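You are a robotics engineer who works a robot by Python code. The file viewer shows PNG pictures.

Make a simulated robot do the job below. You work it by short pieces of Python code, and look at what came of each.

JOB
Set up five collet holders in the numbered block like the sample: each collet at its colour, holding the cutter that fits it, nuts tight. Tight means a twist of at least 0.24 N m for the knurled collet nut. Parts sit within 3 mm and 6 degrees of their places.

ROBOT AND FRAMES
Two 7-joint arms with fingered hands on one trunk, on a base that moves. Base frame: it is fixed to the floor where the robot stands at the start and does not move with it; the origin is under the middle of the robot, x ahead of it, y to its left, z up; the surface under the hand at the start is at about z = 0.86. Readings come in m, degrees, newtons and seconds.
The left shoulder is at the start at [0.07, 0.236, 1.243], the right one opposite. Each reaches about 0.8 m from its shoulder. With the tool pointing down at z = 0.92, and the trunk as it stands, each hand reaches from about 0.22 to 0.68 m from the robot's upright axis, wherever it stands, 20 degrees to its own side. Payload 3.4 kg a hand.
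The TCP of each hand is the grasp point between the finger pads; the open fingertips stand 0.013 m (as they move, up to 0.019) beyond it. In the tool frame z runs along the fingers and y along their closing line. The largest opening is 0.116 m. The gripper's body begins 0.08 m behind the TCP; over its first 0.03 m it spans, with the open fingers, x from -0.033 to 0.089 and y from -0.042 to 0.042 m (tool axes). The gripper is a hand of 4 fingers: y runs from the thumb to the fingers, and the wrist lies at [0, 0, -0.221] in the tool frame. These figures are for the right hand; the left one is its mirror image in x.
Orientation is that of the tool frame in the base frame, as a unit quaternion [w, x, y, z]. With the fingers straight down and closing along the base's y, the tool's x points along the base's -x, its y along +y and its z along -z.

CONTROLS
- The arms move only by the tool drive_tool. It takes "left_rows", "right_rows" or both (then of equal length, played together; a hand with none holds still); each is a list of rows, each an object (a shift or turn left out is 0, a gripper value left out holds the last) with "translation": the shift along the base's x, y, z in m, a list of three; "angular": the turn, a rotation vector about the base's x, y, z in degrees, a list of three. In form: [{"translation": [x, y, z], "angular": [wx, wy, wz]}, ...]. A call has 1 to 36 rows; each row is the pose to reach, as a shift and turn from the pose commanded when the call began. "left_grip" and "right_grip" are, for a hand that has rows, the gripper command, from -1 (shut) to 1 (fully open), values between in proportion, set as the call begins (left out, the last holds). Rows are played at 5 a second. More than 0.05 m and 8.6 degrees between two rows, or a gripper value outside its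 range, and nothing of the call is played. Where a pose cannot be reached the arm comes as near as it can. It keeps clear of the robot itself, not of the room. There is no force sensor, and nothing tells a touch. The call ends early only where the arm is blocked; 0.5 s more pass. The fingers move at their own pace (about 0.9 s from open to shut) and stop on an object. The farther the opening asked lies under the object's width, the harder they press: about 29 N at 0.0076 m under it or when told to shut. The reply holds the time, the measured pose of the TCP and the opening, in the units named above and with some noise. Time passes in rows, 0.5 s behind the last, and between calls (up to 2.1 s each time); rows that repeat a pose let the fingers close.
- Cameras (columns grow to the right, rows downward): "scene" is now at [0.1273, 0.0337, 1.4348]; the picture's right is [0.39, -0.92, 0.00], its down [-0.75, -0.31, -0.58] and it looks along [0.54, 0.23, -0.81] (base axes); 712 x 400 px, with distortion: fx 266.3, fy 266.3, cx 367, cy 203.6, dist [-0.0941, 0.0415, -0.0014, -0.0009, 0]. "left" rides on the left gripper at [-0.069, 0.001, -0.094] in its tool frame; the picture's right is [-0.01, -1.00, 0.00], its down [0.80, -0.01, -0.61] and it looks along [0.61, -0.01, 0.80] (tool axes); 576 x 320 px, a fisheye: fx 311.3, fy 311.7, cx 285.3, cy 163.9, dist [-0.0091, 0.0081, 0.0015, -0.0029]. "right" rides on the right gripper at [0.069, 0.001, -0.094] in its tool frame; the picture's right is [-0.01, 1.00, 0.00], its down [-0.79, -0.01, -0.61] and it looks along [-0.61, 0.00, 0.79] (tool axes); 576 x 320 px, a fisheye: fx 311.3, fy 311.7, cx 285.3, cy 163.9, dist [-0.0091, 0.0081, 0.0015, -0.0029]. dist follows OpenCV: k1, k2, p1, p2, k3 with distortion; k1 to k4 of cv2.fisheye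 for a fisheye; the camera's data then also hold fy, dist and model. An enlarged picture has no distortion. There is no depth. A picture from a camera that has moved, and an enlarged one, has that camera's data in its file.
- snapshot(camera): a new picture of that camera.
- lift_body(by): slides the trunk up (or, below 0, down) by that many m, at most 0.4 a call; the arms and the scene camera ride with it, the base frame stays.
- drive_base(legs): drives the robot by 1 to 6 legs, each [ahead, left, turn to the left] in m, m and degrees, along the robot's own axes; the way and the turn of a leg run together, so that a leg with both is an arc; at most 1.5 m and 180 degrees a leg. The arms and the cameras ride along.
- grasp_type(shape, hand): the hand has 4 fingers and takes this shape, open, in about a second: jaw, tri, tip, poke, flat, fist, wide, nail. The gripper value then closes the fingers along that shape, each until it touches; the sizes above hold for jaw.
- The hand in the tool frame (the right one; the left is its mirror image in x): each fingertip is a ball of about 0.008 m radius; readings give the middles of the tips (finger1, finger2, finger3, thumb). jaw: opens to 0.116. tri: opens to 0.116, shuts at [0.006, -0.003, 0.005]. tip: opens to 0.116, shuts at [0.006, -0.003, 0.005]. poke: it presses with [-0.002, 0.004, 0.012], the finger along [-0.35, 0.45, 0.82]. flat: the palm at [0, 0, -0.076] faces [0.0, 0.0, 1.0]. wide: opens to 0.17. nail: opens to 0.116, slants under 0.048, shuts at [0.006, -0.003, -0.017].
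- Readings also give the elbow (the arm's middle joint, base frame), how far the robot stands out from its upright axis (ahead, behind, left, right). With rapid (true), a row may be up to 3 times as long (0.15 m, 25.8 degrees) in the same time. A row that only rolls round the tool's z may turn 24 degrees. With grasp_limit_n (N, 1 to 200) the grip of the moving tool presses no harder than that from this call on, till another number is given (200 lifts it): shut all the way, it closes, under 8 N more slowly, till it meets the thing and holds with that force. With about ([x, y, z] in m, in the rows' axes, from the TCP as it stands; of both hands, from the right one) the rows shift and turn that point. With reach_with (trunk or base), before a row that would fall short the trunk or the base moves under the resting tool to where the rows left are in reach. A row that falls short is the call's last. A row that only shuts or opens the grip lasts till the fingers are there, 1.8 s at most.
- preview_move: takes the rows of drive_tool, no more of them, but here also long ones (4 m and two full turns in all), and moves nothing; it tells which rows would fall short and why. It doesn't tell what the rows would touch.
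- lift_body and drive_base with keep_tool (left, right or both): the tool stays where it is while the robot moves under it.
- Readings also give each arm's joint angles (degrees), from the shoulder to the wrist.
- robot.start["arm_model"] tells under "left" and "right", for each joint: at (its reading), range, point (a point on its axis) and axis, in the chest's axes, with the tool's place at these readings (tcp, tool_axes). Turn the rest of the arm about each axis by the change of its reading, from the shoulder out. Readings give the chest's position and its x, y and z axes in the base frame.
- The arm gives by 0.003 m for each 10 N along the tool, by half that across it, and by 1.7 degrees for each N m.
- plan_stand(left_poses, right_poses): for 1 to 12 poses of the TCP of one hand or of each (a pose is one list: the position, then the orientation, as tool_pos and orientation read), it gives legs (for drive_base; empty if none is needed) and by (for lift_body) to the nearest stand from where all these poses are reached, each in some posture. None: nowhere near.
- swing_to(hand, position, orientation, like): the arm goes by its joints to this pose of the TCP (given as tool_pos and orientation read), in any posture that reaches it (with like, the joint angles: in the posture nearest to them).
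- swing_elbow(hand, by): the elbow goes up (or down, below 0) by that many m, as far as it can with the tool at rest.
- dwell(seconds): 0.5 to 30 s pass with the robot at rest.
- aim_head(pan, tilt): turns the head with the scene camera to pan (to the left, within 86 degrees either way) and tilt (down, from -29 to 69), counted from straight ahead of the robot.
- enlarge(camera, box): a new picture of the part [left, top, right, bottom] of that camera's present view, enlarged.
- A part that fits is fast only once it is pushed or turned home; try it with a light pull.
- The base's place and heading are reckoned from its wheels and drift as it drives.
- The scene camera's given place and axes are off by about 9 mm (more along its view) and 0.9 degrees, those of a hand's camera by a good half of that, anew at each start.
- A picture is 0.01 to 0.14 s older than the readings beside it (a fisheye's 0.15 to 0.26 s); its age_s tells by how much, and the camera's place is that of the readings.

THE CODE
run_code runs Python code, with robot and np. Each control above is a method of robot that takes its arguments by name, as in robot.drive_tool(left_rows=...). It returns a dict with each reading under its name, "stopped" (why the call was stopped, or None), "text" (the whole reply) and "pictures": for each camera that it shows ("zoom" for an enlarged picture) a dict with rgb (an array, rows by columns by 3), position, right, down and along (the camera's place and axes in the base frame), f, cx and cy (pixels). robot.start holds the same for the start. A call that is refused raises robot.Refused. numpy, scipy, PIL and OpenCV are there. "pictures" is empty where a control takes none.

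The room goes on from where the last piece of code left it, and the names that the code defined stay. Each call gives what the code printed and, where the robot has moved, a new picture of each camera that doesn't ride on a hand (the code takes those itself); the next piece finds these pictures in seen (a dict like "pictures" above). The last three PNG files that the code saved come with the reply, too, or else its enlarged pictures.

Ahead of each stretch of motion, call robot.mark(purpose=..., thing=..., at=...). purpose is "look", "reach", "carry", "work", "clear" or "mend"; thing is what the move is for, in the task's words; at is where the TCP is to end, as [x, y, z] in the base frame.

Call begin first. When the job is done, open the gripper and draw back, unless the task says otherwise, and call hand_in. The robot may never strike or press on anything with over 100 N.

Request:
begin()

```text
The code runs in /workdir/runs/start0.
t: 0.0
left_tool_pos: [0.3123, 0.4765, 1.1071]
left_orientation: [-0.002, 0.0, 1.0, -0.001]
left_grip_width: 0.1158
left_shape: jaw
left_fingertips: [[-0.0198, 0.0665, 0.0045], [0.0191, 0.0668, 0.0053], [0.0188, -0.0659, 0.0052], [-0.0185, -0.0655, 0.0048]]
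left_joint angles: [38.4, 122.4, -39.1, 117.6, -66.2, 82.0, -84.6]
left_elbow: [0.0089, 0.4784, 1.3601]
right_tool_pos: [0.5294, 0.0035, 1.2127]
right_orientation: [0.0, 0.0, 1.0, -0.001]
right_grip_width: 0.116
right_shape: jaw
right_fingertips: [[0.0181, 0.0654, 0.0054], [-0.0189, 0.0659, 0.0055], [-0.0192, -0.0657, 0.0053], [0.0185, -0.066, 0.0047]]
right_joint angles: [120.9, -1.4, -107.2, 48.6, -55.5, 98.0, 137.7]
right_elbow: [0.3085, -0.2023, 1.3784]
trunk travel left (down, up): [-0.75, 0.19]
robot x, y, heading: [-0.0014, -0.0014, 0.2]
stands out: [0.58, 0.263, 0.553, 0.292]
chest position: [0.0021, 0.0023, 1.2435]
chest axes: [[1.0, 0.0, -0.0021], [0.0, 1.0, -0.0017], [0.0021, 0.0017, 1.0]]
head pan, tilt: [22.8, 54.1]
at 0 s; pictures: scene
```

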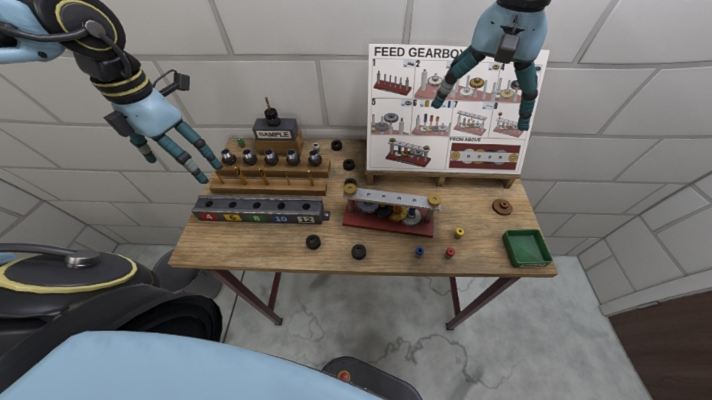

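```python
from PIL import Image
import cv2
print(robot.start.keys())
s=robot.start['pictures']['scene']
print({k:v for k,v in s.items() if k!='rgb'})
print(robot.start['arm_model'])
def sv(p,name):
    Image.fromarray(p['rgb']).save(name)
z=robot.enlarge(camera='scene',box=[180,85,380,270])
print(z['text']); p=z['pictures']['zoom']; print({k:v for k,v in p.items() if k!='rgb'}, p['rgb'].shape)
z=robot.enlarge(camera='scene',box=[190,135,340,230])
z=robot.enlarge(camera='scene',box=[230,90,320,160])
```

```text
dict_keys(['stopped', 'text', 't', 'left_tool_pos', 'left_orientation', 'left_grip_width', 'left_shape', 'left_fingertips', 'left_joint angles', 'left_elbow', 'right_tool_pos', 'right_orientation', 'right_grip_width', 'right_shape', 'right_fingertips', 'right_joint angles', 'right_elbow', 'trunk travel left (down, up)', 'robot x, y, heading', 'stands out', 'chest position', 'chest axes', 'head pan, tilt', 'pictures', 'arm_model'])
{'position': array([0.1273, 0.0337, 1.4348]), 'right': array([ 3.869e-01, -9.221e-01,  8.000e-04]), 'down': array([-0.7487, -0.3146, -0.5836]), 'along': array([ 0.5384,  0.2252, -0.8121]), 'f': 266.3, 'cx': 367.0, 'cy': 203.6, 'fy': 266.3, 'dist': array([-0.0941,  0.0415, -0.0014, -0.0009,  0.    ]), 'model': 'radial', 'age_s': 0.032}
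{'left': {'at': [38.43, 122.38, -39.14, 117.64, -66.17, 82.04, -84.65], 'range': [[-66.0, 170.0], [-23.0, 147.0], [-147.0, 147.0], [2.0, 144.0], [-164.0, 164.0], [-115.0, 115.0], [-172.0, 172.0]], 'point': [[0.0673, 0.167, 0.0005], [0.0673, 0.2339, 0.0006], [0.04, 0.3032, 0.0351], [0.003, 0.4744, 0.1175], [0.1028, 0.4914, 0.1159], [0.3064, 0.4724, 0.088], [0.3066, 0.4726, 0.033]], 'axis': [[0.0, -1.0, -0.0017], [0.782, -0.0011, 0.6232], [0.3338, -0.8438, -0.4203], [-0.0854, 0.417, -0.9049], [-0.9865, 0.0921, 0.1355], [0.0934, 0.9956, 0.0034], [-0.0033, -0.0031, 1.0]], 'slides': [False, False, False, False, False, False, False], 'tcp': [0.3071, 0.4731, -0.1335], 'tool_axes': [[-1.0, 0.0001, -0.0033], [0.0001, 1.0, 0.0031], [0.0033, 0.0031, -1.0]]}, 'right': {'at': [120.91, -1.39, -107.18, 48.57, -55.54, 98.02, 137.68], 'range': [[-66.0, 170.0], [-23.0, 147.0], [-147.0, 147.0], [2.0, 144.0], [-164.0, 164.0], [-115.0, 115.0], [-172.0, 172.0]], 'point': [[0.0673, -0.1713, -0.0001], [0.0673, -0.2382, -0.0002], [0.1376, -0.2363, 0.0421], [0.3054, -0.2045, 0.1332], [0.386, -0.151, 0.1632], [0.5235, 0.0, 0.1929], [0.5237, 0.0002, 0.1379]], 'axis': [[0.0, -1.0, -0.0017], [0.5155, 0.0015, -0.8569], [0.8567, 0.0233, 0.5154], [-0.4986, 0.2939, 0.8155], [0.6662, 0.7319, 0.1435], [-0.7394, 0.6732, -0.0008], [0.0034, 0.0025, -1.0]], 'slides': [False, False, False, False, False, False, False], 'tcp': [0.5243, 0.0006, -0.0286], 'tool_axes': [[-1.0, 0.0, -0.0034], [0.0, 1.0, 0.0025], [0.0034, 0.0025, -1.0]]}}
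2.06 times; it has an f, cx and cy of its own
{'position': array([0.1273, 0.0337, 1.4348]), 'right': array([ 3.869e-01, -9.221e-01,  8.000e-04]), 'down': array([-0.7487, -0.3146, -0.5836]), 'along': array([ 0.5384,  0.2252, -0.8121]), 'f': 547.9, 'cx': 543.4, 'cy': 254.6, 'age_s': 0.032} (398, 712, 3)
at 0 s; pictures: 002_zoom.png, 003_zoom.png, 004_zoom.png
```

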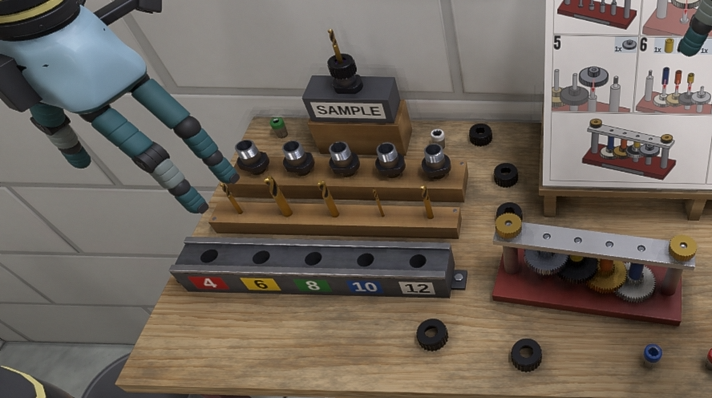

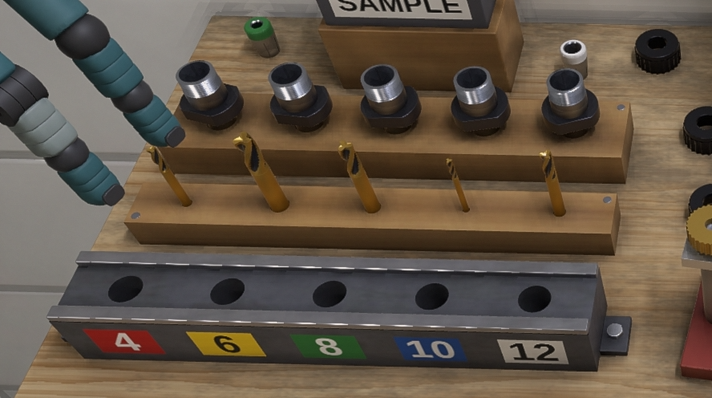

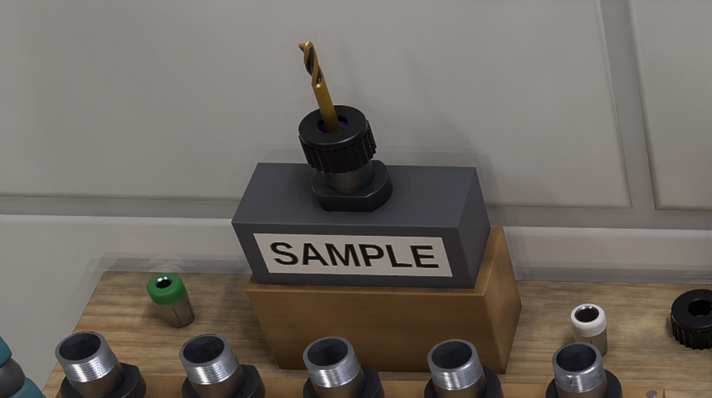

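```python
z=robot.enlarge(camera='scene',box=[290,200,490,290])
z=robot.enlarge(camera='scene',box=[300,125,420,215])
z=robot.enlarge(camera='scene',box=[355,35,555,195])
```

```text
at 0 s; pictures: 005_zoom.png, 006_zoom.png, 007_zoom.png
```

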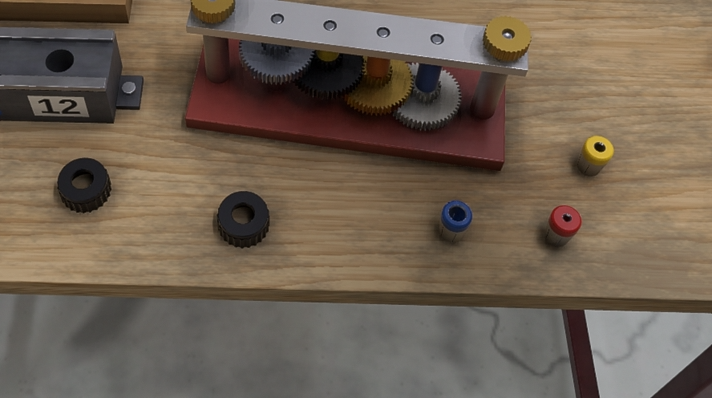

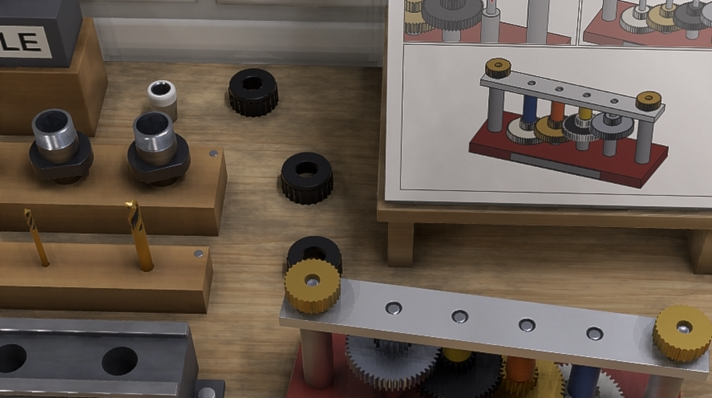

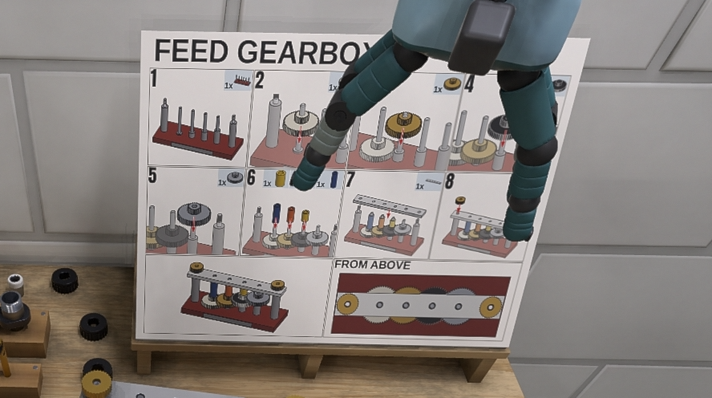

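```python
L0=robot.snapshot(camera='left')['pictures']['left']; R0=robot.snapshot(camera='right')['pictures']['right']
for p in (L0,R0): print({k:v for k,v in p.items() if k!='rgb'})
Image.fromarray(L0['rgb']).resize((1152,640),Image.LANCZOS).save('l.png');Image.fromarray(R0['rgb']).resize((1152,640),Image.LANCZOS).save('r.png')
```

```text
{'position': array([0.3795, 0.478 , 1.2019]), 'right': array([ 8.7e-03, -1.0e+00,  3.0e-04]), 'down': array([-0.7942, -0.0068,  0.6076]), 'along': array([-0.6075, -0.0055, -0.7943]), 'f': 311.3, 'cx': 285.3, 'cy': 163.9, 'fy': 311.7, 'dist': array([-0.0091,  0.0081,  0.0015, -0.0029]), 'model': 'fisheye', 'age_s': 0.216}
{'position': array([0.4591, 0.0048, 1.3052]), 'right': array([ 0.0085,  1.    , -0.0015]), 'down': array([ 0.7953, -0.0058,  0.6062]), 'along': array([ 0.6061, -0.0063, -0.7953]), 'f': 311.3, 'cx': 285.3, 'cy': 163.9, 'fy': 311.7, 'dist': array([-0.0091,  0.0081,  0.0015, -0.0029]), 'model': 'fisheye', 'age_s': 0.177}
at 0 s; pictures: l.png, r.png
```

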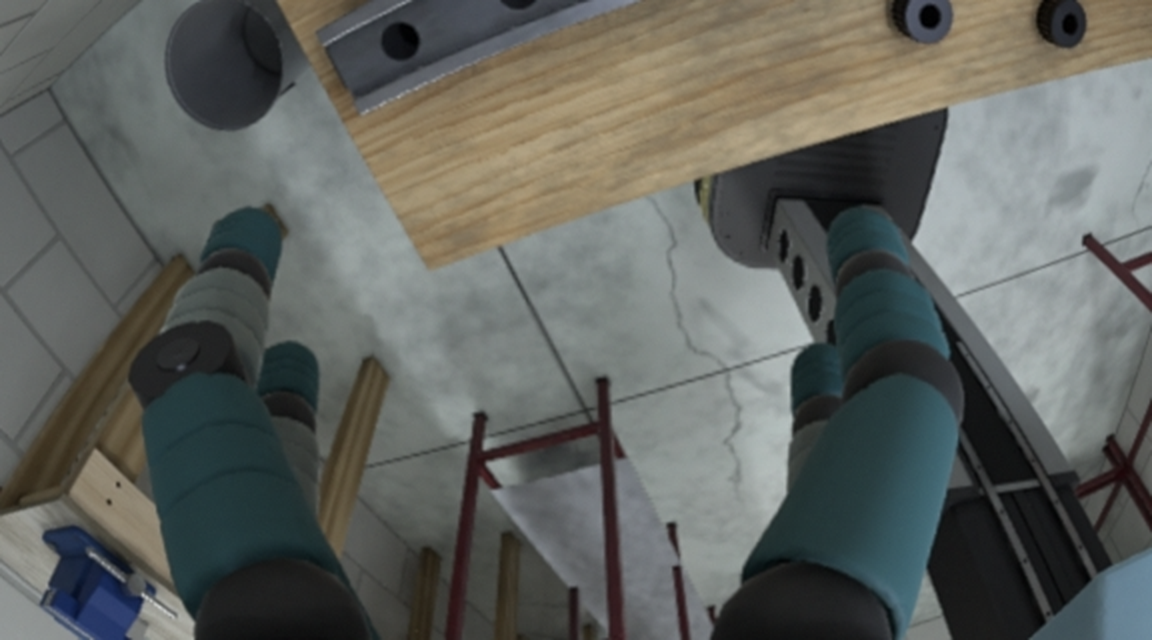

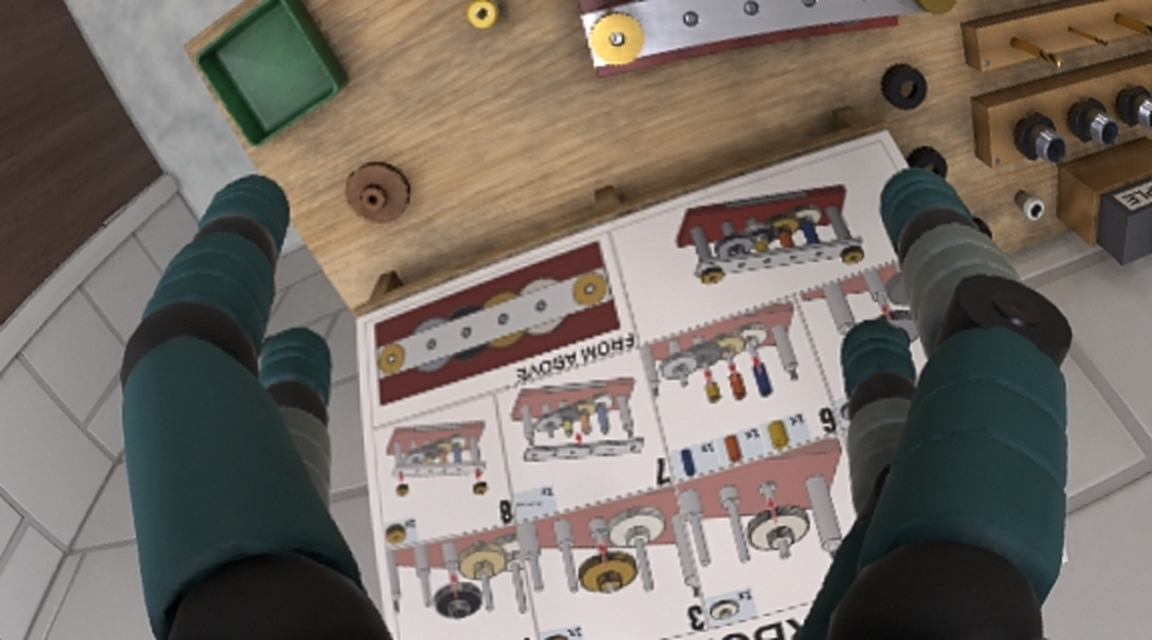

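```python
lib = r'''
import numpy as np, cv2
from PIL import Image, ImageDraw
from scipy.spatial.transform import Rotation as Rot
from scipy.optimize import least_squares
def camR(p): 
    R=np.stack([p['right'],p['down'],p['along']],1)
    u,_,vt=np.linalg.svd(R); return u@vt
def Kof(p): return np.array([[p['f'],0,p['cx']],[0,p.get('fy',p['f']),p['cy']],[0,0,1.]])
def norm_xy(p,uv):
    uv=np.asarray(uv,float).reshape(-1,1,2); m=p.get('model')
    if m=='fisheye': return cv2.fisheye.undistortPoints(uv,Kof(p),np.asarray(p['dist'],float)).reshape(-1,2)
    if m=='radial': return cv2.undistortPointsIter(uv,Kof(p),np.asarray(p['dist'],float),None,None,(cv2.TERM_CRITERIA_COUNT,50,1e-9)).reshape(-1,2)
    return ((uv.reshape(-1,2)-[p['cx'],p['cy']])/[p['f'],p.get('fy',p['f'])])
def ray(p,uv):
    n=norm_xy(p,uv); d=np.c_[n,np.ones(len(n))]@camR(p).T
    d/=np.linalg.norm(d,axis=1)[:,None]; return d[0] if np.ndim(uv)==1 else d
def onz(p,uv,z):
    d=ray(p,uv); o=np.asarray(p['position']); t=(z-o[2])/d[...,2]; return o+d*np.asarray(t)[...,None]
def proj(p,X):
    X=np.asarray(X,float); c=(X.reshape(-1,3)-p['position'])@camR(p); m=p.get('model')
    if m=='fisheye':
        r=np.hypot(c[:,0],c[:,1]); th=np.arctan2(r,c[:,2]); k=p['dist']
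        td=th*(1+k[0]*th**2+k[1]*th**4+k[2]*th**6+k[3]*th**8); n=c[:,:2]*(td/np.maximum(r,1e-12))[:,None]
        uv=n*[p['f'],p['fy']]+[p['cx'],p['cy']]
    elif m=='radial': uv=cv2.projectPoints(c.reshape(-1,1,3),np.zeros(3),np.zeros(3),Kof(p),np.asarray(p['dist'],float))[0].reshape(-1,2)
    else: uv=c[:,:2]/c[:,2:]*[p['f'],p.get('fy',p['f'])]+[p['cx'],p['cy']]
    return uv[0] if X.ndim==1 else uv
def tri(obs):
    A=np.zeros((3,3)); b=np.zeros(3)
    for p,uv in obs:
        d=ray(p,uv); M=np.eye(3)-np.outer(d,d); A+=M; b+=M@p['position']
    X=np.linalg.solve(A,b)
    return X,[float(np.linalg.norm(np.cross(X-p['position'],ray(p,uv)))) for p,uv in obs]
def q2R(q): return Rot.from_quat([q[1],q[2],q[3],q[0]]).as_matrix()
def R2q(R):
    q=Rot.from_matrix(R).as_quat(); return [float(q[3]),float(q[0]),float(q[1]),float(q[2])]
def sv(p,name,s=1,pts=None,lines=None):
    im=Image.fromarray(p['rgb'] if isinstance(p,dict) else p)
    if s!=1: im=im.resize((int(im.width*s),int(im.height*s)),Image.LANCZOS)
    d=ImageDraw.Draw(im)
    if pts is not None:
        for u,v in np.asarray(pts).reshape(-1,2):
            u=(u+.5)*s-.5; v=(v+.5)*s-.5
            d.line([u-4,v,u+4,v],fill=(255,0,255)); d.line([u,v-4,u,v+4],fill=(255,0,255))
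    if lines is not None:
        for L in lines: d.line([tuple((np.array(a)+.5)*s-.5) for a in L],fill=(0,255,0))
    im.save(name)
'''
open('lib.py','w').write(lib); exec(lib)
np.set_printoptions(precision=4,suppress=True,linewidth=150)
S0=robot.start['pictures']['scene']
for n,uv,z in [('tableFL',(169,265),.86),('tableFR',(557,276),.86),('tableBL',(231,137),.86),('hole4',(209,202),.90),('hole12',(308,206),.90),('nutA',(313,239),.875),('nutB',(359,249),.875),('blue',(420,250),.89),('red',(450,251),.89),('yellow',(460,231),.89),('green',(241,142),.89),('white',(316,146),.89),('nutC',(336,144),.875),('nutD',(349,163),.875),('nutE',(351,181),.875),('h1',(226,152),.93),('h5',(314,153),.93),('sample',(270,112),1.0)]:
    print(n,onz(S0,uv,z))
```

```text
tableFL [0.1615 0.5551 0.86  ]
tableFR [ 0.488  -0.2921  0.86  ]
tableBL [0.5846 0.7175 0.86  ]
hole4 [0.3299 0.5555 0.9   ]
hole12 [0.4187 0.3133 0.9   ]
nutA [0.3533 0.267  0.875 ]
nutB [0.372  0.1559 0.875 ]
blue [0.416  0.0248 0.89  ]
red [ 0.4394 -0.0393  0.89  ]
yellow [ 0.5001 -0.05    0.89  ]
green [0.5537 0.6357 0.89  ]
white [0.6256 0.4085 0.89  ]
nutC [0.6711 0.3656 0.875 ]
nutD [0.6124 0.2936 0.875 ]
nutE [0.5521 0.2593 0.875 ]
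h1 [0.4727 0.6047 0.93  ]
h5 [0.5624 0.3722 0.93  ]
sample [0.5975 0.5188 1.    ]
at 0 s; pictures: none, as the robot has not moved
```

```python
import time, datetime, pickle
lib2=r'''
def mosaic(cam,box,F=None,base=None):
    # sharp pinhole picture of a part of the camera's view, put together from enlargements
    W,H=(712,400) if cam=='scene' else (576,320)
    l,t,r,b=box; tw,th=W/6*0.9,H/6*0.9
    nx=int(np.ceil((r-l)/(tw*0.8))); ny=int(np.ceil((b-t)/(th*0.8)))
    tiles=[]
    for j in range(ny):
        for i in range(nx):
            cx=l+(i+.5)*(r-l)/nx; cy=t+(j+.5)*(b-t)/ny
            bx=[int(max(0,cx-tw/2)),int(max(0,cy-th/2)),int(min(W,cx+tw/2)),int(min(H,cy+th/2))]
            tiles.append(robot.enlarge(camera=cam,box=bx)['pictures']['zoom'])
    F=F or float(np.median([p['f'] for p in tiles]))
    ext=np.array([[-p['cx']/p['f'],-p['cy']/p['f'],(p['rgb'].shape[1]-p['cx'])/p['f'],(p['rgb'].shape[0]-p['cy'])/p['f']] for p in tiles])
    x0,y0,x1,y1=ext[:,0].min(),ext[:,1].min(),ext[:,2].max(),ext[:,3].max()
    Wm,Hm=int((x1-x0)*F),int((y1-y0)*F); acc=np.zeros((Hm,Wm,3),np.float32); wt=np.zeros((Hm,Wm),np.float32)
    for p in tiles:
        s=F/p['f']; M=np.array([[s,0,-x0*F-s*p['cx']],[0,s,-y0*F-s*p['cy']]])
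        h,w=p['rgb'].shape[:2]
        ww=np.outer(np.minimum(np.arange(h),np.arange(h)[::-1]).clip(0,20),np.minimum(np.arange(w),np.arange(w)[::-1]).clip(0,20)).astype(np.float32)
        a=cv2.warpAffine(p['rgb'].astype(np.float32),M,(Wm,Hm),flags=cv2.INTER_CUBIC,borderMode=cv2.BORDER_REPLICATE); k=cv2.warpAffine(ww,M,(Wm,Hm))
        acc+=a*k[...,None]; wt+=k
    out={k:np.mean([p[k] for p in tiles],0) for k in ('position','right','down','along')}
    out.update(rgb=(acc/np.maximum(wt,1e-6)[...,None]).clip(0,255).astype(np.uint8),f=F,cx=-x0*F,cy=-y0*F)
    out['spread']=np.std([p['position'] for p in tiles],0)
    return out
def crop(p,c,w,h=None,s=1):
    h=h or w; u0=c[0]-w/2; v0=c[1]-h/2
    M=np.array([[s,0,-u0*s],[0,s,-v0*s]])
    q=dict(p); q['rgb']=cv2.warpAffine(p['rgb'],M,(int(w*s),int(h*s)),flags=cv2.INTER_CUBIC)
    q['f']=p['f']*s; q['cx']=(p['cx']-u0)*s; q['cy']=(p['cy']-v0)*s
    if 'fy' in p: q['fy']=p['fy']*s
    return q
def gam(p,g=0.6):
    q=dict(p); q['rgb']=(255*(p['rgb']/255.)**g).astype(np.uint8); return q
'''
open('lib2.py','w').write(lib2); exec(lib2)
t0=time.time()
M0=mosaic('scene',[160,85,480,280]); print(time.time()-t0,M0['rgb'].shape,M0['f'],M0['spread'],M0['position'])
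sv(M0,'m0.png')
```

```text
23.0687894821167 (1446, 2317, 3) 1691.5 [0. 0. 0.] [0.1273 0.0337 1.4348]
at 0 s; pictures: none, as the robot has not moved
```

View /workdir/runs/start0/m0.png

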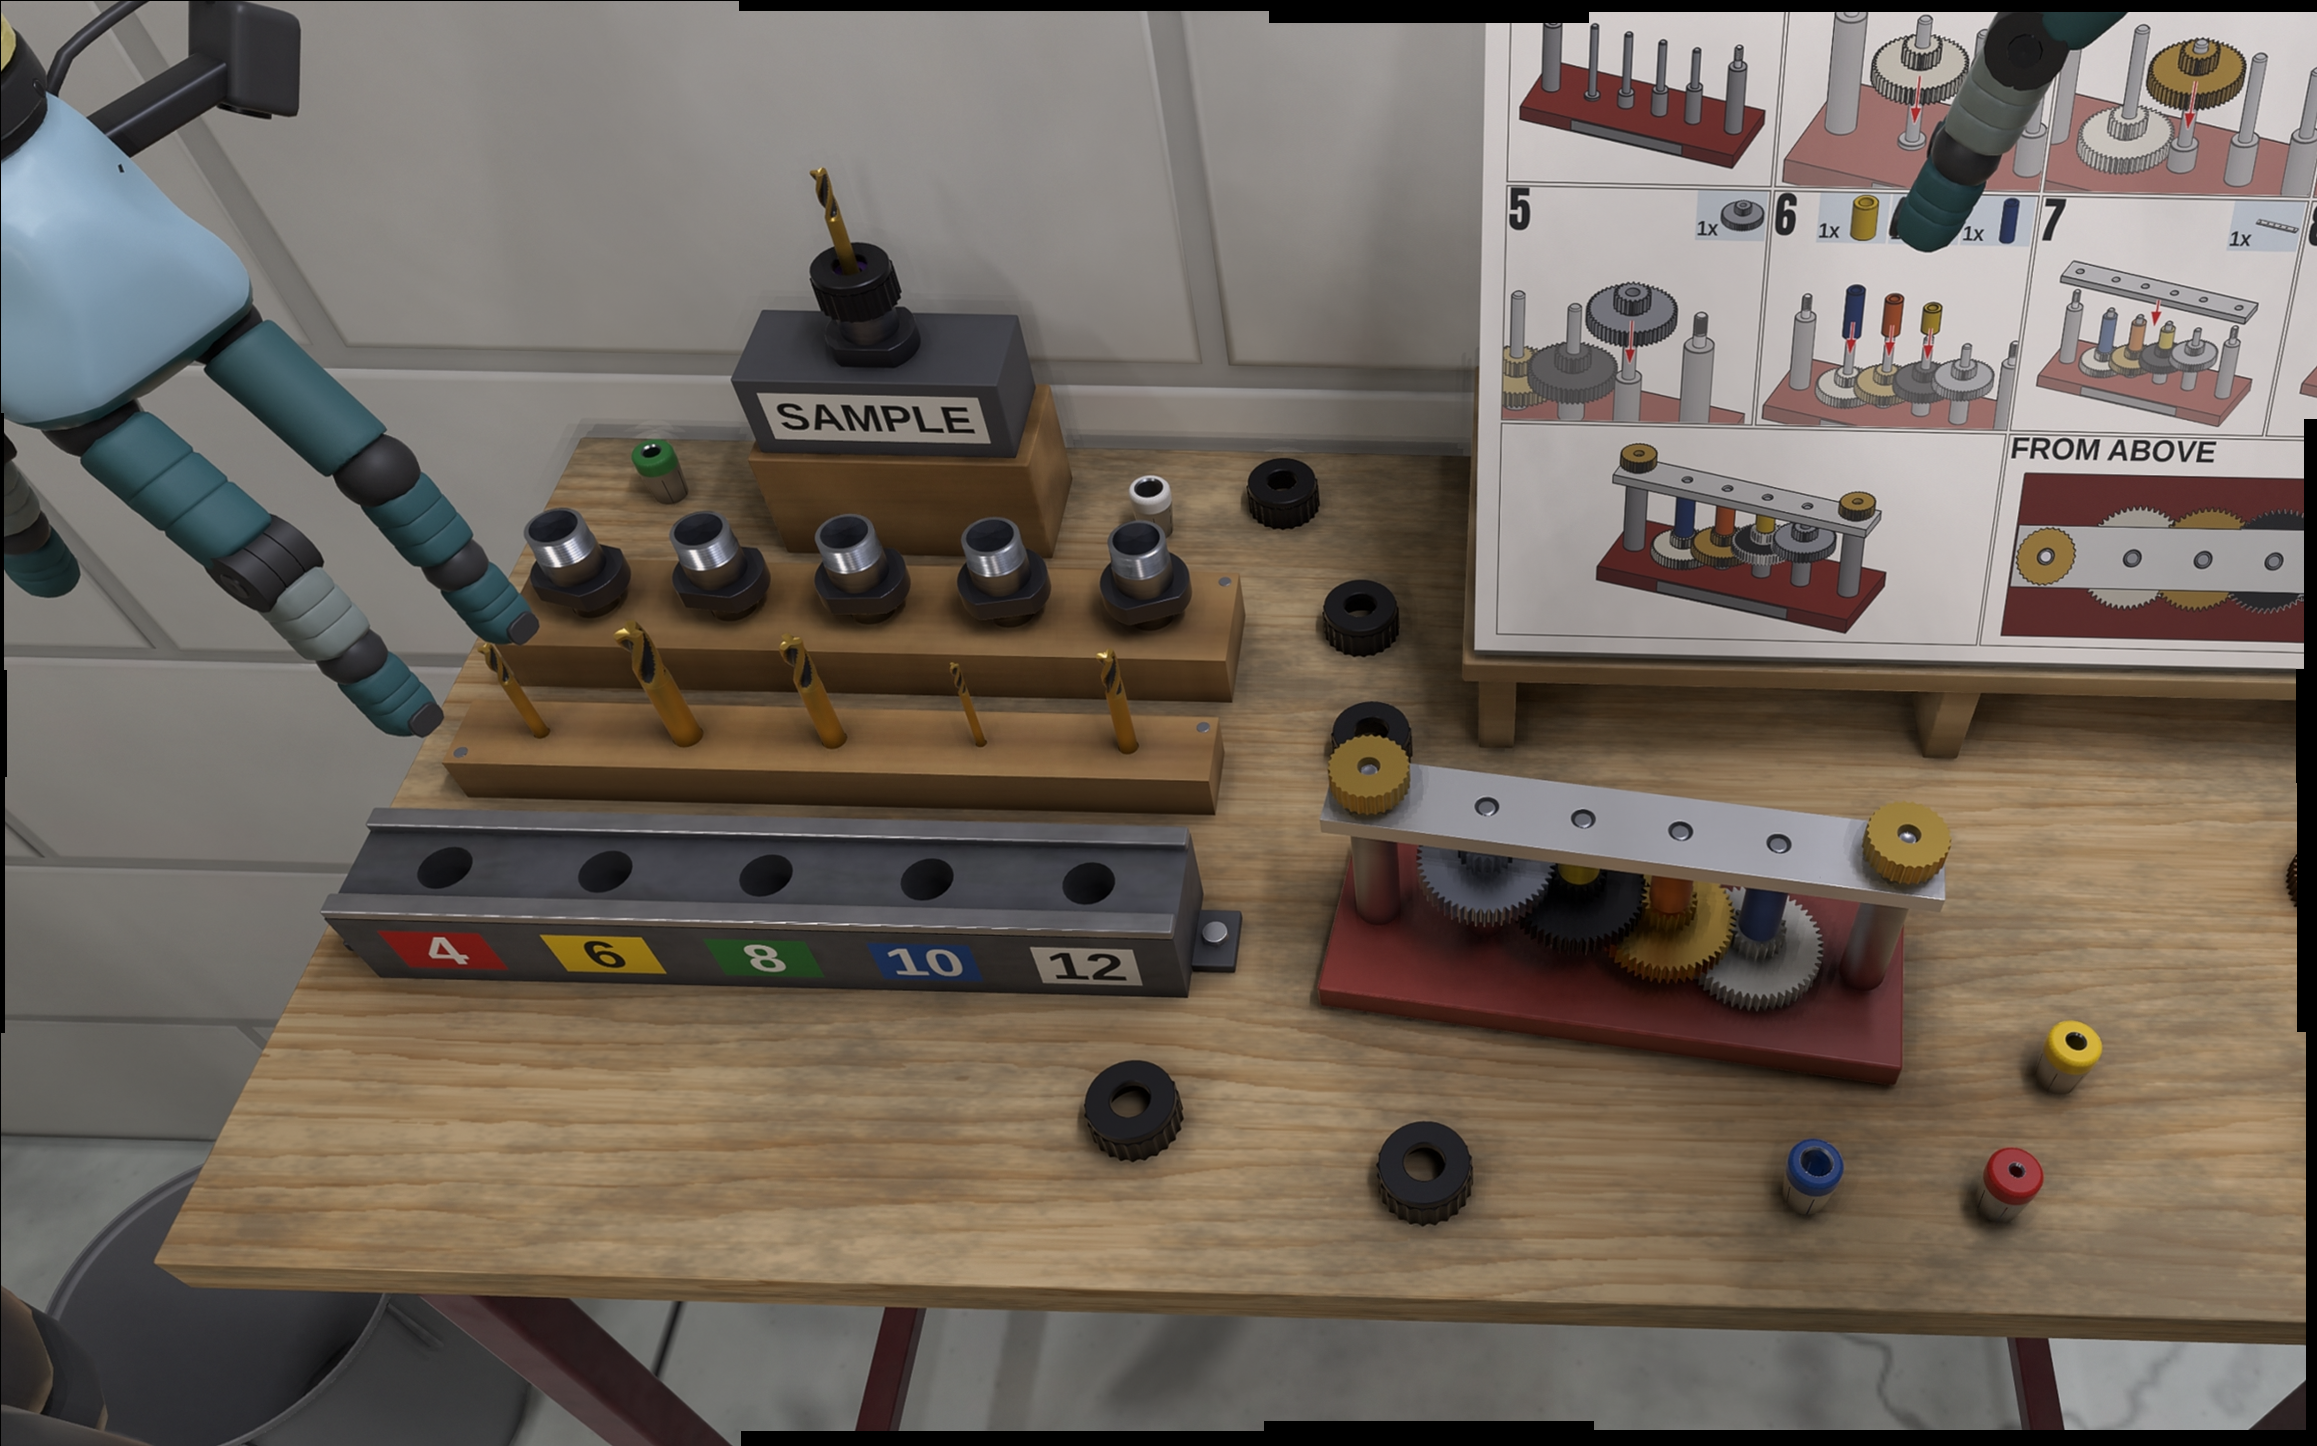

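```python
t0=time.time()
ML0=mosaic('left',[140,0,576,145]); MR0=mosaic('right',[200,0,576,140]); print(time.time()-t0,ML0['rgb'].shape,MR0['rgb'].shape,ML0['spread'],MR0['spread'],ML0['f'])
sv(ML0,'ml0.png',0.5); sv(MR0,'mr0.png',0.5)
pickle.dump((M0,ML0,MR0),open('start.pkl','wb'))
```

```text
105.66596508026123 (1930, 3701, 3) (1944, 3324, 3) [0. 0. 0.] [0. 0. 0.] 1656.1
at 0 s; pictures: ml0.png, mr0.png
```

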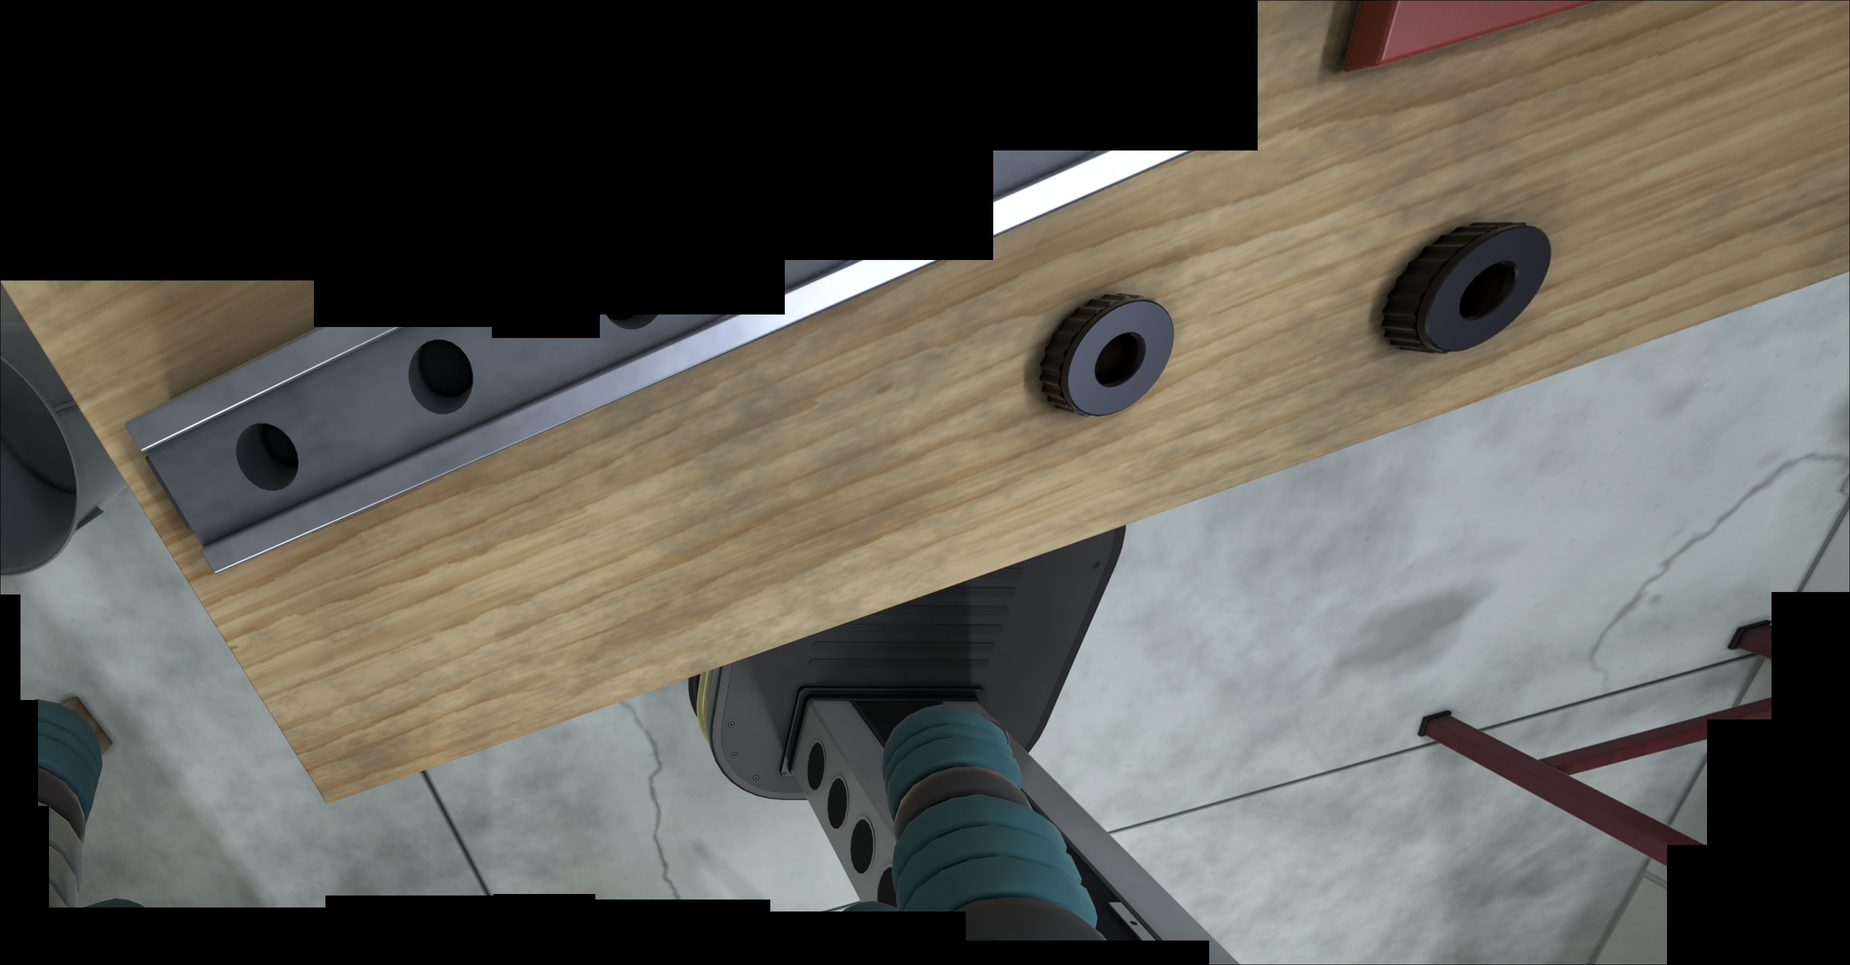

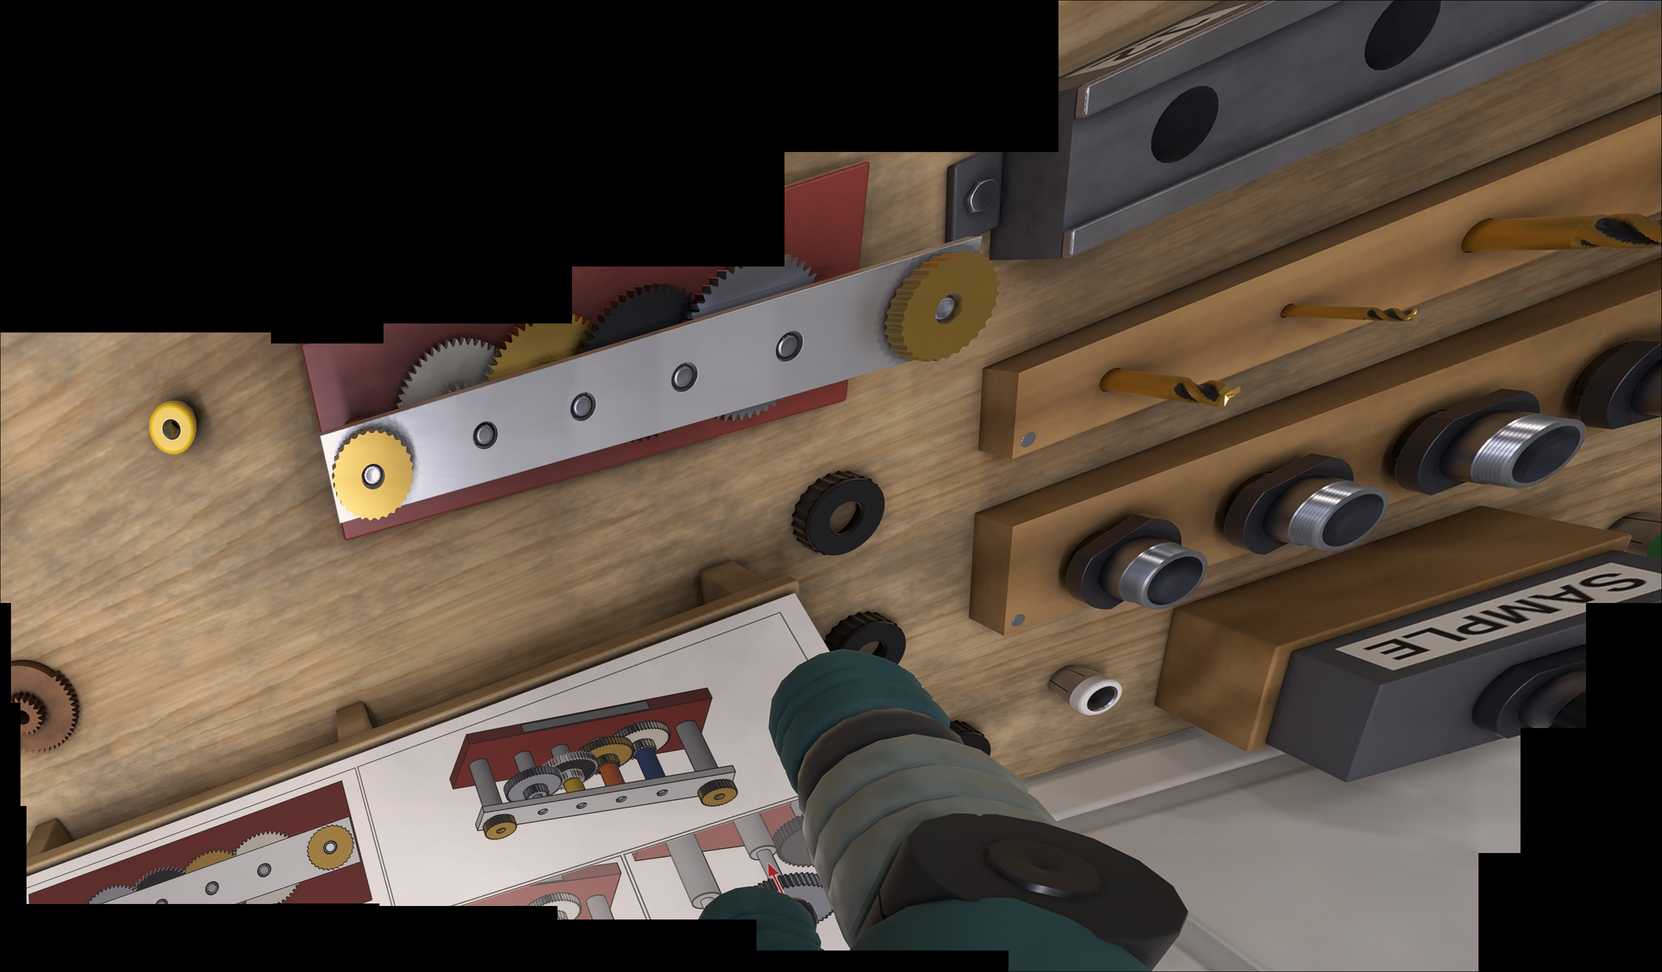

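```python
h=lambda u,v:(u*2+.5,v*2+.5)
obs={
'hole4':[(M0,(444,867)),(ML0,h(267,456))],
'hole6':[(M0,(605,871)),(ML0,h(441,376))],
'nutA':[(M0,(1131,1098)),(ML0,h(1120,358))],
'nutB':[(M0,(1424,1161)),(ML0,h(1487,290))],
'tabFL':[(M0,(155,1262)),(ML0,h(327,802))],
'hole12':[(M0,(1088,883)),(MR0,h(1185,124))],
'yellow':[(M0,(2076,1041)),(MR0,h(171,429))],
'white':[(M0,(1150,488)),(MR0,h(1101,695))],
'h5':[(M0,(1135,539)),(MR0,h(1174,578))],
'h4':[(M0,(990,534)),(MR0,h(1355,516))],
'h3':[(M0,(844,531)),(MR0,h(1548,452))],
'scr1':[(M0,(1203,727)),(MR0,h(1028,439))],
'scr2':[(M0,(1225,581)),(MR0,h(1018,620))],
'gb1':[(M0,(1487,806)),(MR0,h(789,345))],
'gb4':[(M0,(1779,843)),(MR0,h(485,434))],
'gbn':[(M0,(1368,768)),(MR0,h(946,308))],
'c8tip':[(M0,(1106,653)),(MR0,h(1234,395))],
'c4tip':[(M0,(954,663)),(MR0,h(1415,314))],
'poster':[(M0,(1475,650)),(MR0,h(795,594))],
'samp':[(M0,(1034,384)),(MR0,h(1382,686))],
}
th=np.radians(21.1); Tt=np.array([[np.cos(th),np.sin(th),0],[-np.sin(th),np.cos(th),0],[0,0,1]])
for k,o in obs.items():
    X,e=tri(o); print(k,X,Tt@X,np.round(e,4))
```

```text
hole4 [0.3252 0.5599 0.8941] [0.5049 0.4053 0.8941] [0.0031 0.0031]
hole6 [0.3486 0.5008 0.8924] [0.5055 0.3418 0.8924] [0.0029 0.0029]
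nutA [0.3521 0.2697 0.8665] [0.4256 0.1249 0.8665] [0.0016 0.0016]
nutB [0.3716 0.1574 0.8666] [0.4034 0.0131 0.8666] [0.0009 0.0009]
tabFL [0.1627 0.5688 0.854 ] [0.3566 0.4721 0.854 ] [0.0021 0.0021]
hole12 [0.4233 0.3254 0.8869] [0.512  0.1512 0.8869] [0.0015 0.0015]
yellow [ 0.5236 -0.0571  0.8554] [ 0.468  -0.2418  0.8554] [0.0016 0.0016]
white [0.648  0.4263 0.876 ] [0.758  0.1644 0.876 ] [0.0048 0.0048]
h5 [0.574  0.3839 0.9211] [0.6737 0.1516 0.9211] [0.0037 0.0037]
h4 [0.5481 0.4397 0.9258] [0.6696 0.2129 0.9258] [0.0033 0.0033]
h3 [0.5246 0.4982 0.9264] [0.6688 0.276  0.9264] [0.0031 0.0031]
scr1 [0.5281 0.3341 0.8664] [0.6129 0.1216 0.8664] [0.0031 0.0031]
scr2 [0.6091 0.3656 0.8715] [0.6999 0.1218 0.8715] [0.0046 0.0046]
gb1 [0.4865 0.1811 0.9338] [ 0.519  -0.0062  0.9338] [0.0017 0.0017]
gb4 [0.5158 0.0749 0.9281] [ 0.5082 -0.1158  0.9281] [0.0007 0.0007]
gbn [0.4749 0.224  0.9493] [0.5237 0.038  0.9493] [0.0019 0.0019]
c8tip [0.5032 0.3557 0.9305] [0.5975 0.1507 0.9305] [0.0036 0.0036]
c4tip [0.479  0.4137 0.9232] [0.5958 0.2135 0.9232] [0.0026 0.0026]
poster [0.5853 0.2289 0.9039] [0.6285 0.0028 0.9039] [0.0041 0.0041]
samp [0.5994 0.4386 0.9732] [0.7171 0.1934 0.9732] [0.0072 0.0072]
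at 0 s; pictures: none, as the robot has not moved
```

```python
z=robot.enlarge(camera='scene',box=[150,240,540,400]); p=z['pictures']['zoom']; sv(gam(p),'a.png',2)
for uv,zz in [((278,323),0),((450,328),0),((282,275),0.1),((455,280),0.1),((345,357),0.3),((412,385),0.3),((325,368),.3)]:
    print(uv,onz(S0,uv,zz),Tt@onz(S0,uv,zz))
PZ=p
```

```text
(278, 323) [0.2071 0.5598 0.    ] [0.3947 0.4477 0.    ]
(450, 328) [ 0.5241 -0.2584  0.    ] [ 0.3959 -0.4298  0.    ]
(282, 275) [0.4143 0.6359 0.1   ] [0.6154 0.4442 0.1   ]
(455, 280) [ 0.7382 -0.2074  0.1   ] [ 0.614  -0.4593  0.1   ]
(345, 357) [0.1866 0.1477 0.3   ] [0.2272 0.0706 0.3   ]
(412, 385) [ 0.1962 -0.1156  0.3   ] [ 0.1414 -0.1785  0.3   ]
(325, 368) [0.1235 0.2003 0.3   ] [0.1874 0.1424 0.3   ]
at 0 s; pictures: a.png
```

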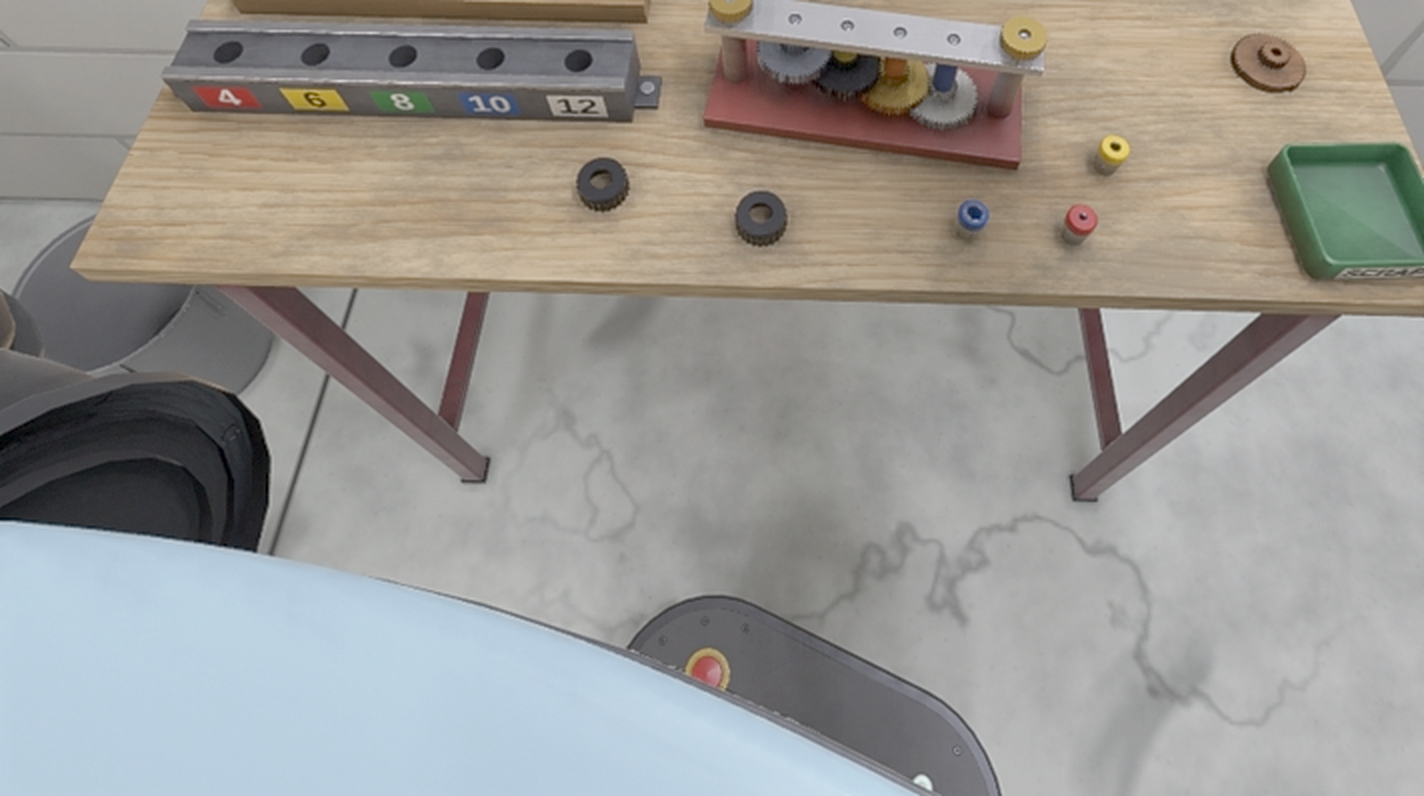

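```python
lib3=r'''
AM=robot.start['arm_model']
def fk(side,q):
    m=AM[side]; R=np.eye(3); t=np.zeros(3); pts=[]
    for i in range(7):
        a=np.array(m['axis'][i]); a/=np.linalg.norm(a); p=np.array(m['point'][i])
        pts.append(R@p+t)
        Ri=Rot.from_rotvec(a*np.radians(q[i]-m['at'][i])).as_matrix()
        t=R@(p-Ri@p)+t; R=R@Ri
    return R@np.array(m['tcp'])+t, R@np.array(m['tool_axes']).T, np.array(pts)
def ik(side,P,R,q0,w=0.002):
    rg=np.array(AM[side]['range']); q0=np.clip(q0,rg[:,0]+1,rg[:,1]-1)
    def f(q):
        p,Rr,_=fk(side,q); return np.r_[(p-P)*100,Rot.from_matrix(Rr@R.T).as_rotvec()*20,(q-q0)*w]
    s=least_squares(f,q0,bounds=(rg[:,0],rg[:,1]),x_scale=30,max_nfev=60); return s.x,np.linalg.norm(s.fun[:3])/100,np.degrees(np.linalg.norm(s.fun[3:6])/20)
Rdown=np.diag([-1.,1,-1])
def Rz(d): return Rot.from_euler('z',d,degrees=True).as_matrix()
def Rv(v): return Rot.from_rotvec(v,degrees=True).as_matrix()
'''
open('lib3.py','w').write(lib3); exec(lib3)
for s in ('left','right'):
    P=np.array(AM[s]['point']); print(np.linalg.norm(P[3]-P[1]),np.linalg.norm(P[5]-P[3]),np.linalg.norm(P[5]-P[1]), np.linalg.norm(AM[s]['tcp']-P[5]))
T={'hole4':(.508,.405,.92),'hole12':(.508,.147,.92),'h1':(.67,.405,.92),'h5':(.67,.15,.92),'green':(.76,.40,.875),'white':(.755,.163,.875),'nutC':(.78,.10,.865),'nutD':(.69,.055,.865),'nutA':(.425,.125,.865),'nutB':(.403,.013,.865),'blue':(.41,-.135,.875),'yellow':(.465,-.24,.875)}
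qL=np.array(robot.start['left_joint angles']); qR=np.array(robot.start['right_joint angles'])
for (u0,v0,hz) in [(.2,.15,1.243),(.2,.15,1.20)]:
  print(u0,v0,hz)
  for k,t in T.items():
    P=np.array(t)-[u0,v0,hz]; o=''
    for s,q0,yaw in (('left',qL,180),('right',qR,0)):
        q,e,a=ik(s,P,Rz(yaw)@Rdown,q0); pts=fk(s,q)[2]
        o+=f' | {s} d={np.linalg.norm(P+[0,0,.221]-pts[1]):.3f} e={e*1000:.0f} {np.round(q).astype(int)}'
    print(k.ljust(7),o)
```

```text
0.2750279076748394 0.30483735007377294 0.3488406799672309 0.22150221217856944
0.27499610906338295 0.30488022238249557 0.5496774417783578 0.2215022573248408
0.2 0.15 1.243
hole4    | left d=0.263 e=0 [-42 126  13 138 -97  48 158] | right d=0.558 e=27 [  55  -23  -80   68 -128   90  172]
hole12   | left d=0.353 e=63 [-66 147  51 129 -83  44 172] | right d=0.352 e=0 [ 134  -16 -141  117  -46   25  172]
h1       | left d=0.416 e=0 [-58 147  24 100 -61  44 128] | right d=0.645 e=45 [  74  -23  -90   46 -106   71  160]
h5       | left d=0.477 e=84 [-66 147  50 113 -83  41 162] | right d=0.479 e=0 [ 100    5 -123   80  -72   62  157]
green    | left d=0.515 e=0 [  54   32  -54   66 -123   90  115] | right d=0.709 e=73 [  70  -23  -90   34 -109   60  149]
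white    | left d=0.555 e=126 [-66 147  43 106 -81  32 153] | right d=0.568 e=0 [  84  -11 -121   35  -68   68  133]
nutC     | left d=0.607 e=175 [-66 147  45 107 -83  28 156] | right d=0.568 e=0 [  83   -4 -121   35  -68   67  126]
nutD     | left d=0.558 e=173 [-66 147  47 116 -89  29 168] | right d=0.473 e=0 [  96   18 -127   82  -78   56  149]
nutA     | left d=0.342 e=0 [  16    9  -69  119 -160  115  167] | right d=0.308 e=13 [ 131  -23 -145  125  -43   11  172]
nutB     | left d=0.425 e=0 [  18  -12  -76   97 -164  112  172] | right d=0.231 e=2 [  22   51  -72  144 -144   98  172]
blue     | left d=0.558 e=40 [  26  -23  -79   79 -156   92  172] | right d=0.210 e=14 [  93   94 -136  144 -123   68  147]
yellow   | left d=0.671 e=91 [  43  -23  -84   69 -137   69  172] | right d=0.289 e=0 [  90  106 -122  132 -113   67  121]
0.2 0.15 1.2
hole4    | left d=0.249 e=0 [-26 147   3 141 -73  32 147] | right d=0.552 e=29 [  61  -23  -78   70 -121   92  172]
hole12   | left d=0.343 e=49 [-66 147  59 129 -79  52 172] | right d=0.342 e=0 [ 138   -8 -135  119  -47   33  172]
h1       | left d=0.408 e=0 [-50 147  23 102 -56  48 126] | right d=0.639 e=43 [  80  -23  -90   47 -100   74  161]
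h5       | left d=0.470 e=68 [-66 147  56 112 -80  48 161] | right d=0.472 e=0 [ 105    7 -120   83  -70   65  157]
green    | left d=0.504 e=21 [-66 147  34  84 -60  48 120] | right d=0.701 e=67 [  75  -23  -90   35 -104   64  150]
white    | left d=0.546 e=105 [-66 147  48 104 -78  38 152] | right d=0.558 e=0 [  90   -7 -120   43  -67   70  136]
nutC     | left d=0.597 e=153 [-66 147  49 106 -81  33 155] | right d=0.558 e=0 [  89    0 -120   43  -67   69  129]
nutD     | left d=0.548 e=151 [-66 147  52 115 -85  33 167] | right d=0.461 e=0 [ 101   20 -126   86  -76   60  149]
nutA     | left d=0.324 e=10 [  23   12  -70  125 -150  115  172] | right d=0.289 e=7 [ 144  -23 -138  131  -36   11  172]
nutB     | left d=0.411 e=10 [  20  -12  -74  103 -161  115  172] | right d=0.204 e=16 [  23   43  -64  144 -136  111  172]
blue     | left d=0.548 e=44 [  28  -23  -77   84 -154   97  172] | right d=0.183 e=26 [ 101   96 -132  144 -109   76  140]
yellow   | left d=0.663 e=90 [  50  -23  -83   71 -129   71  172] | right d=0.270 e=0 [  92  111 -116  136 -108   75  118]
at 0 s; pictures: none, as the robot has not moved
```

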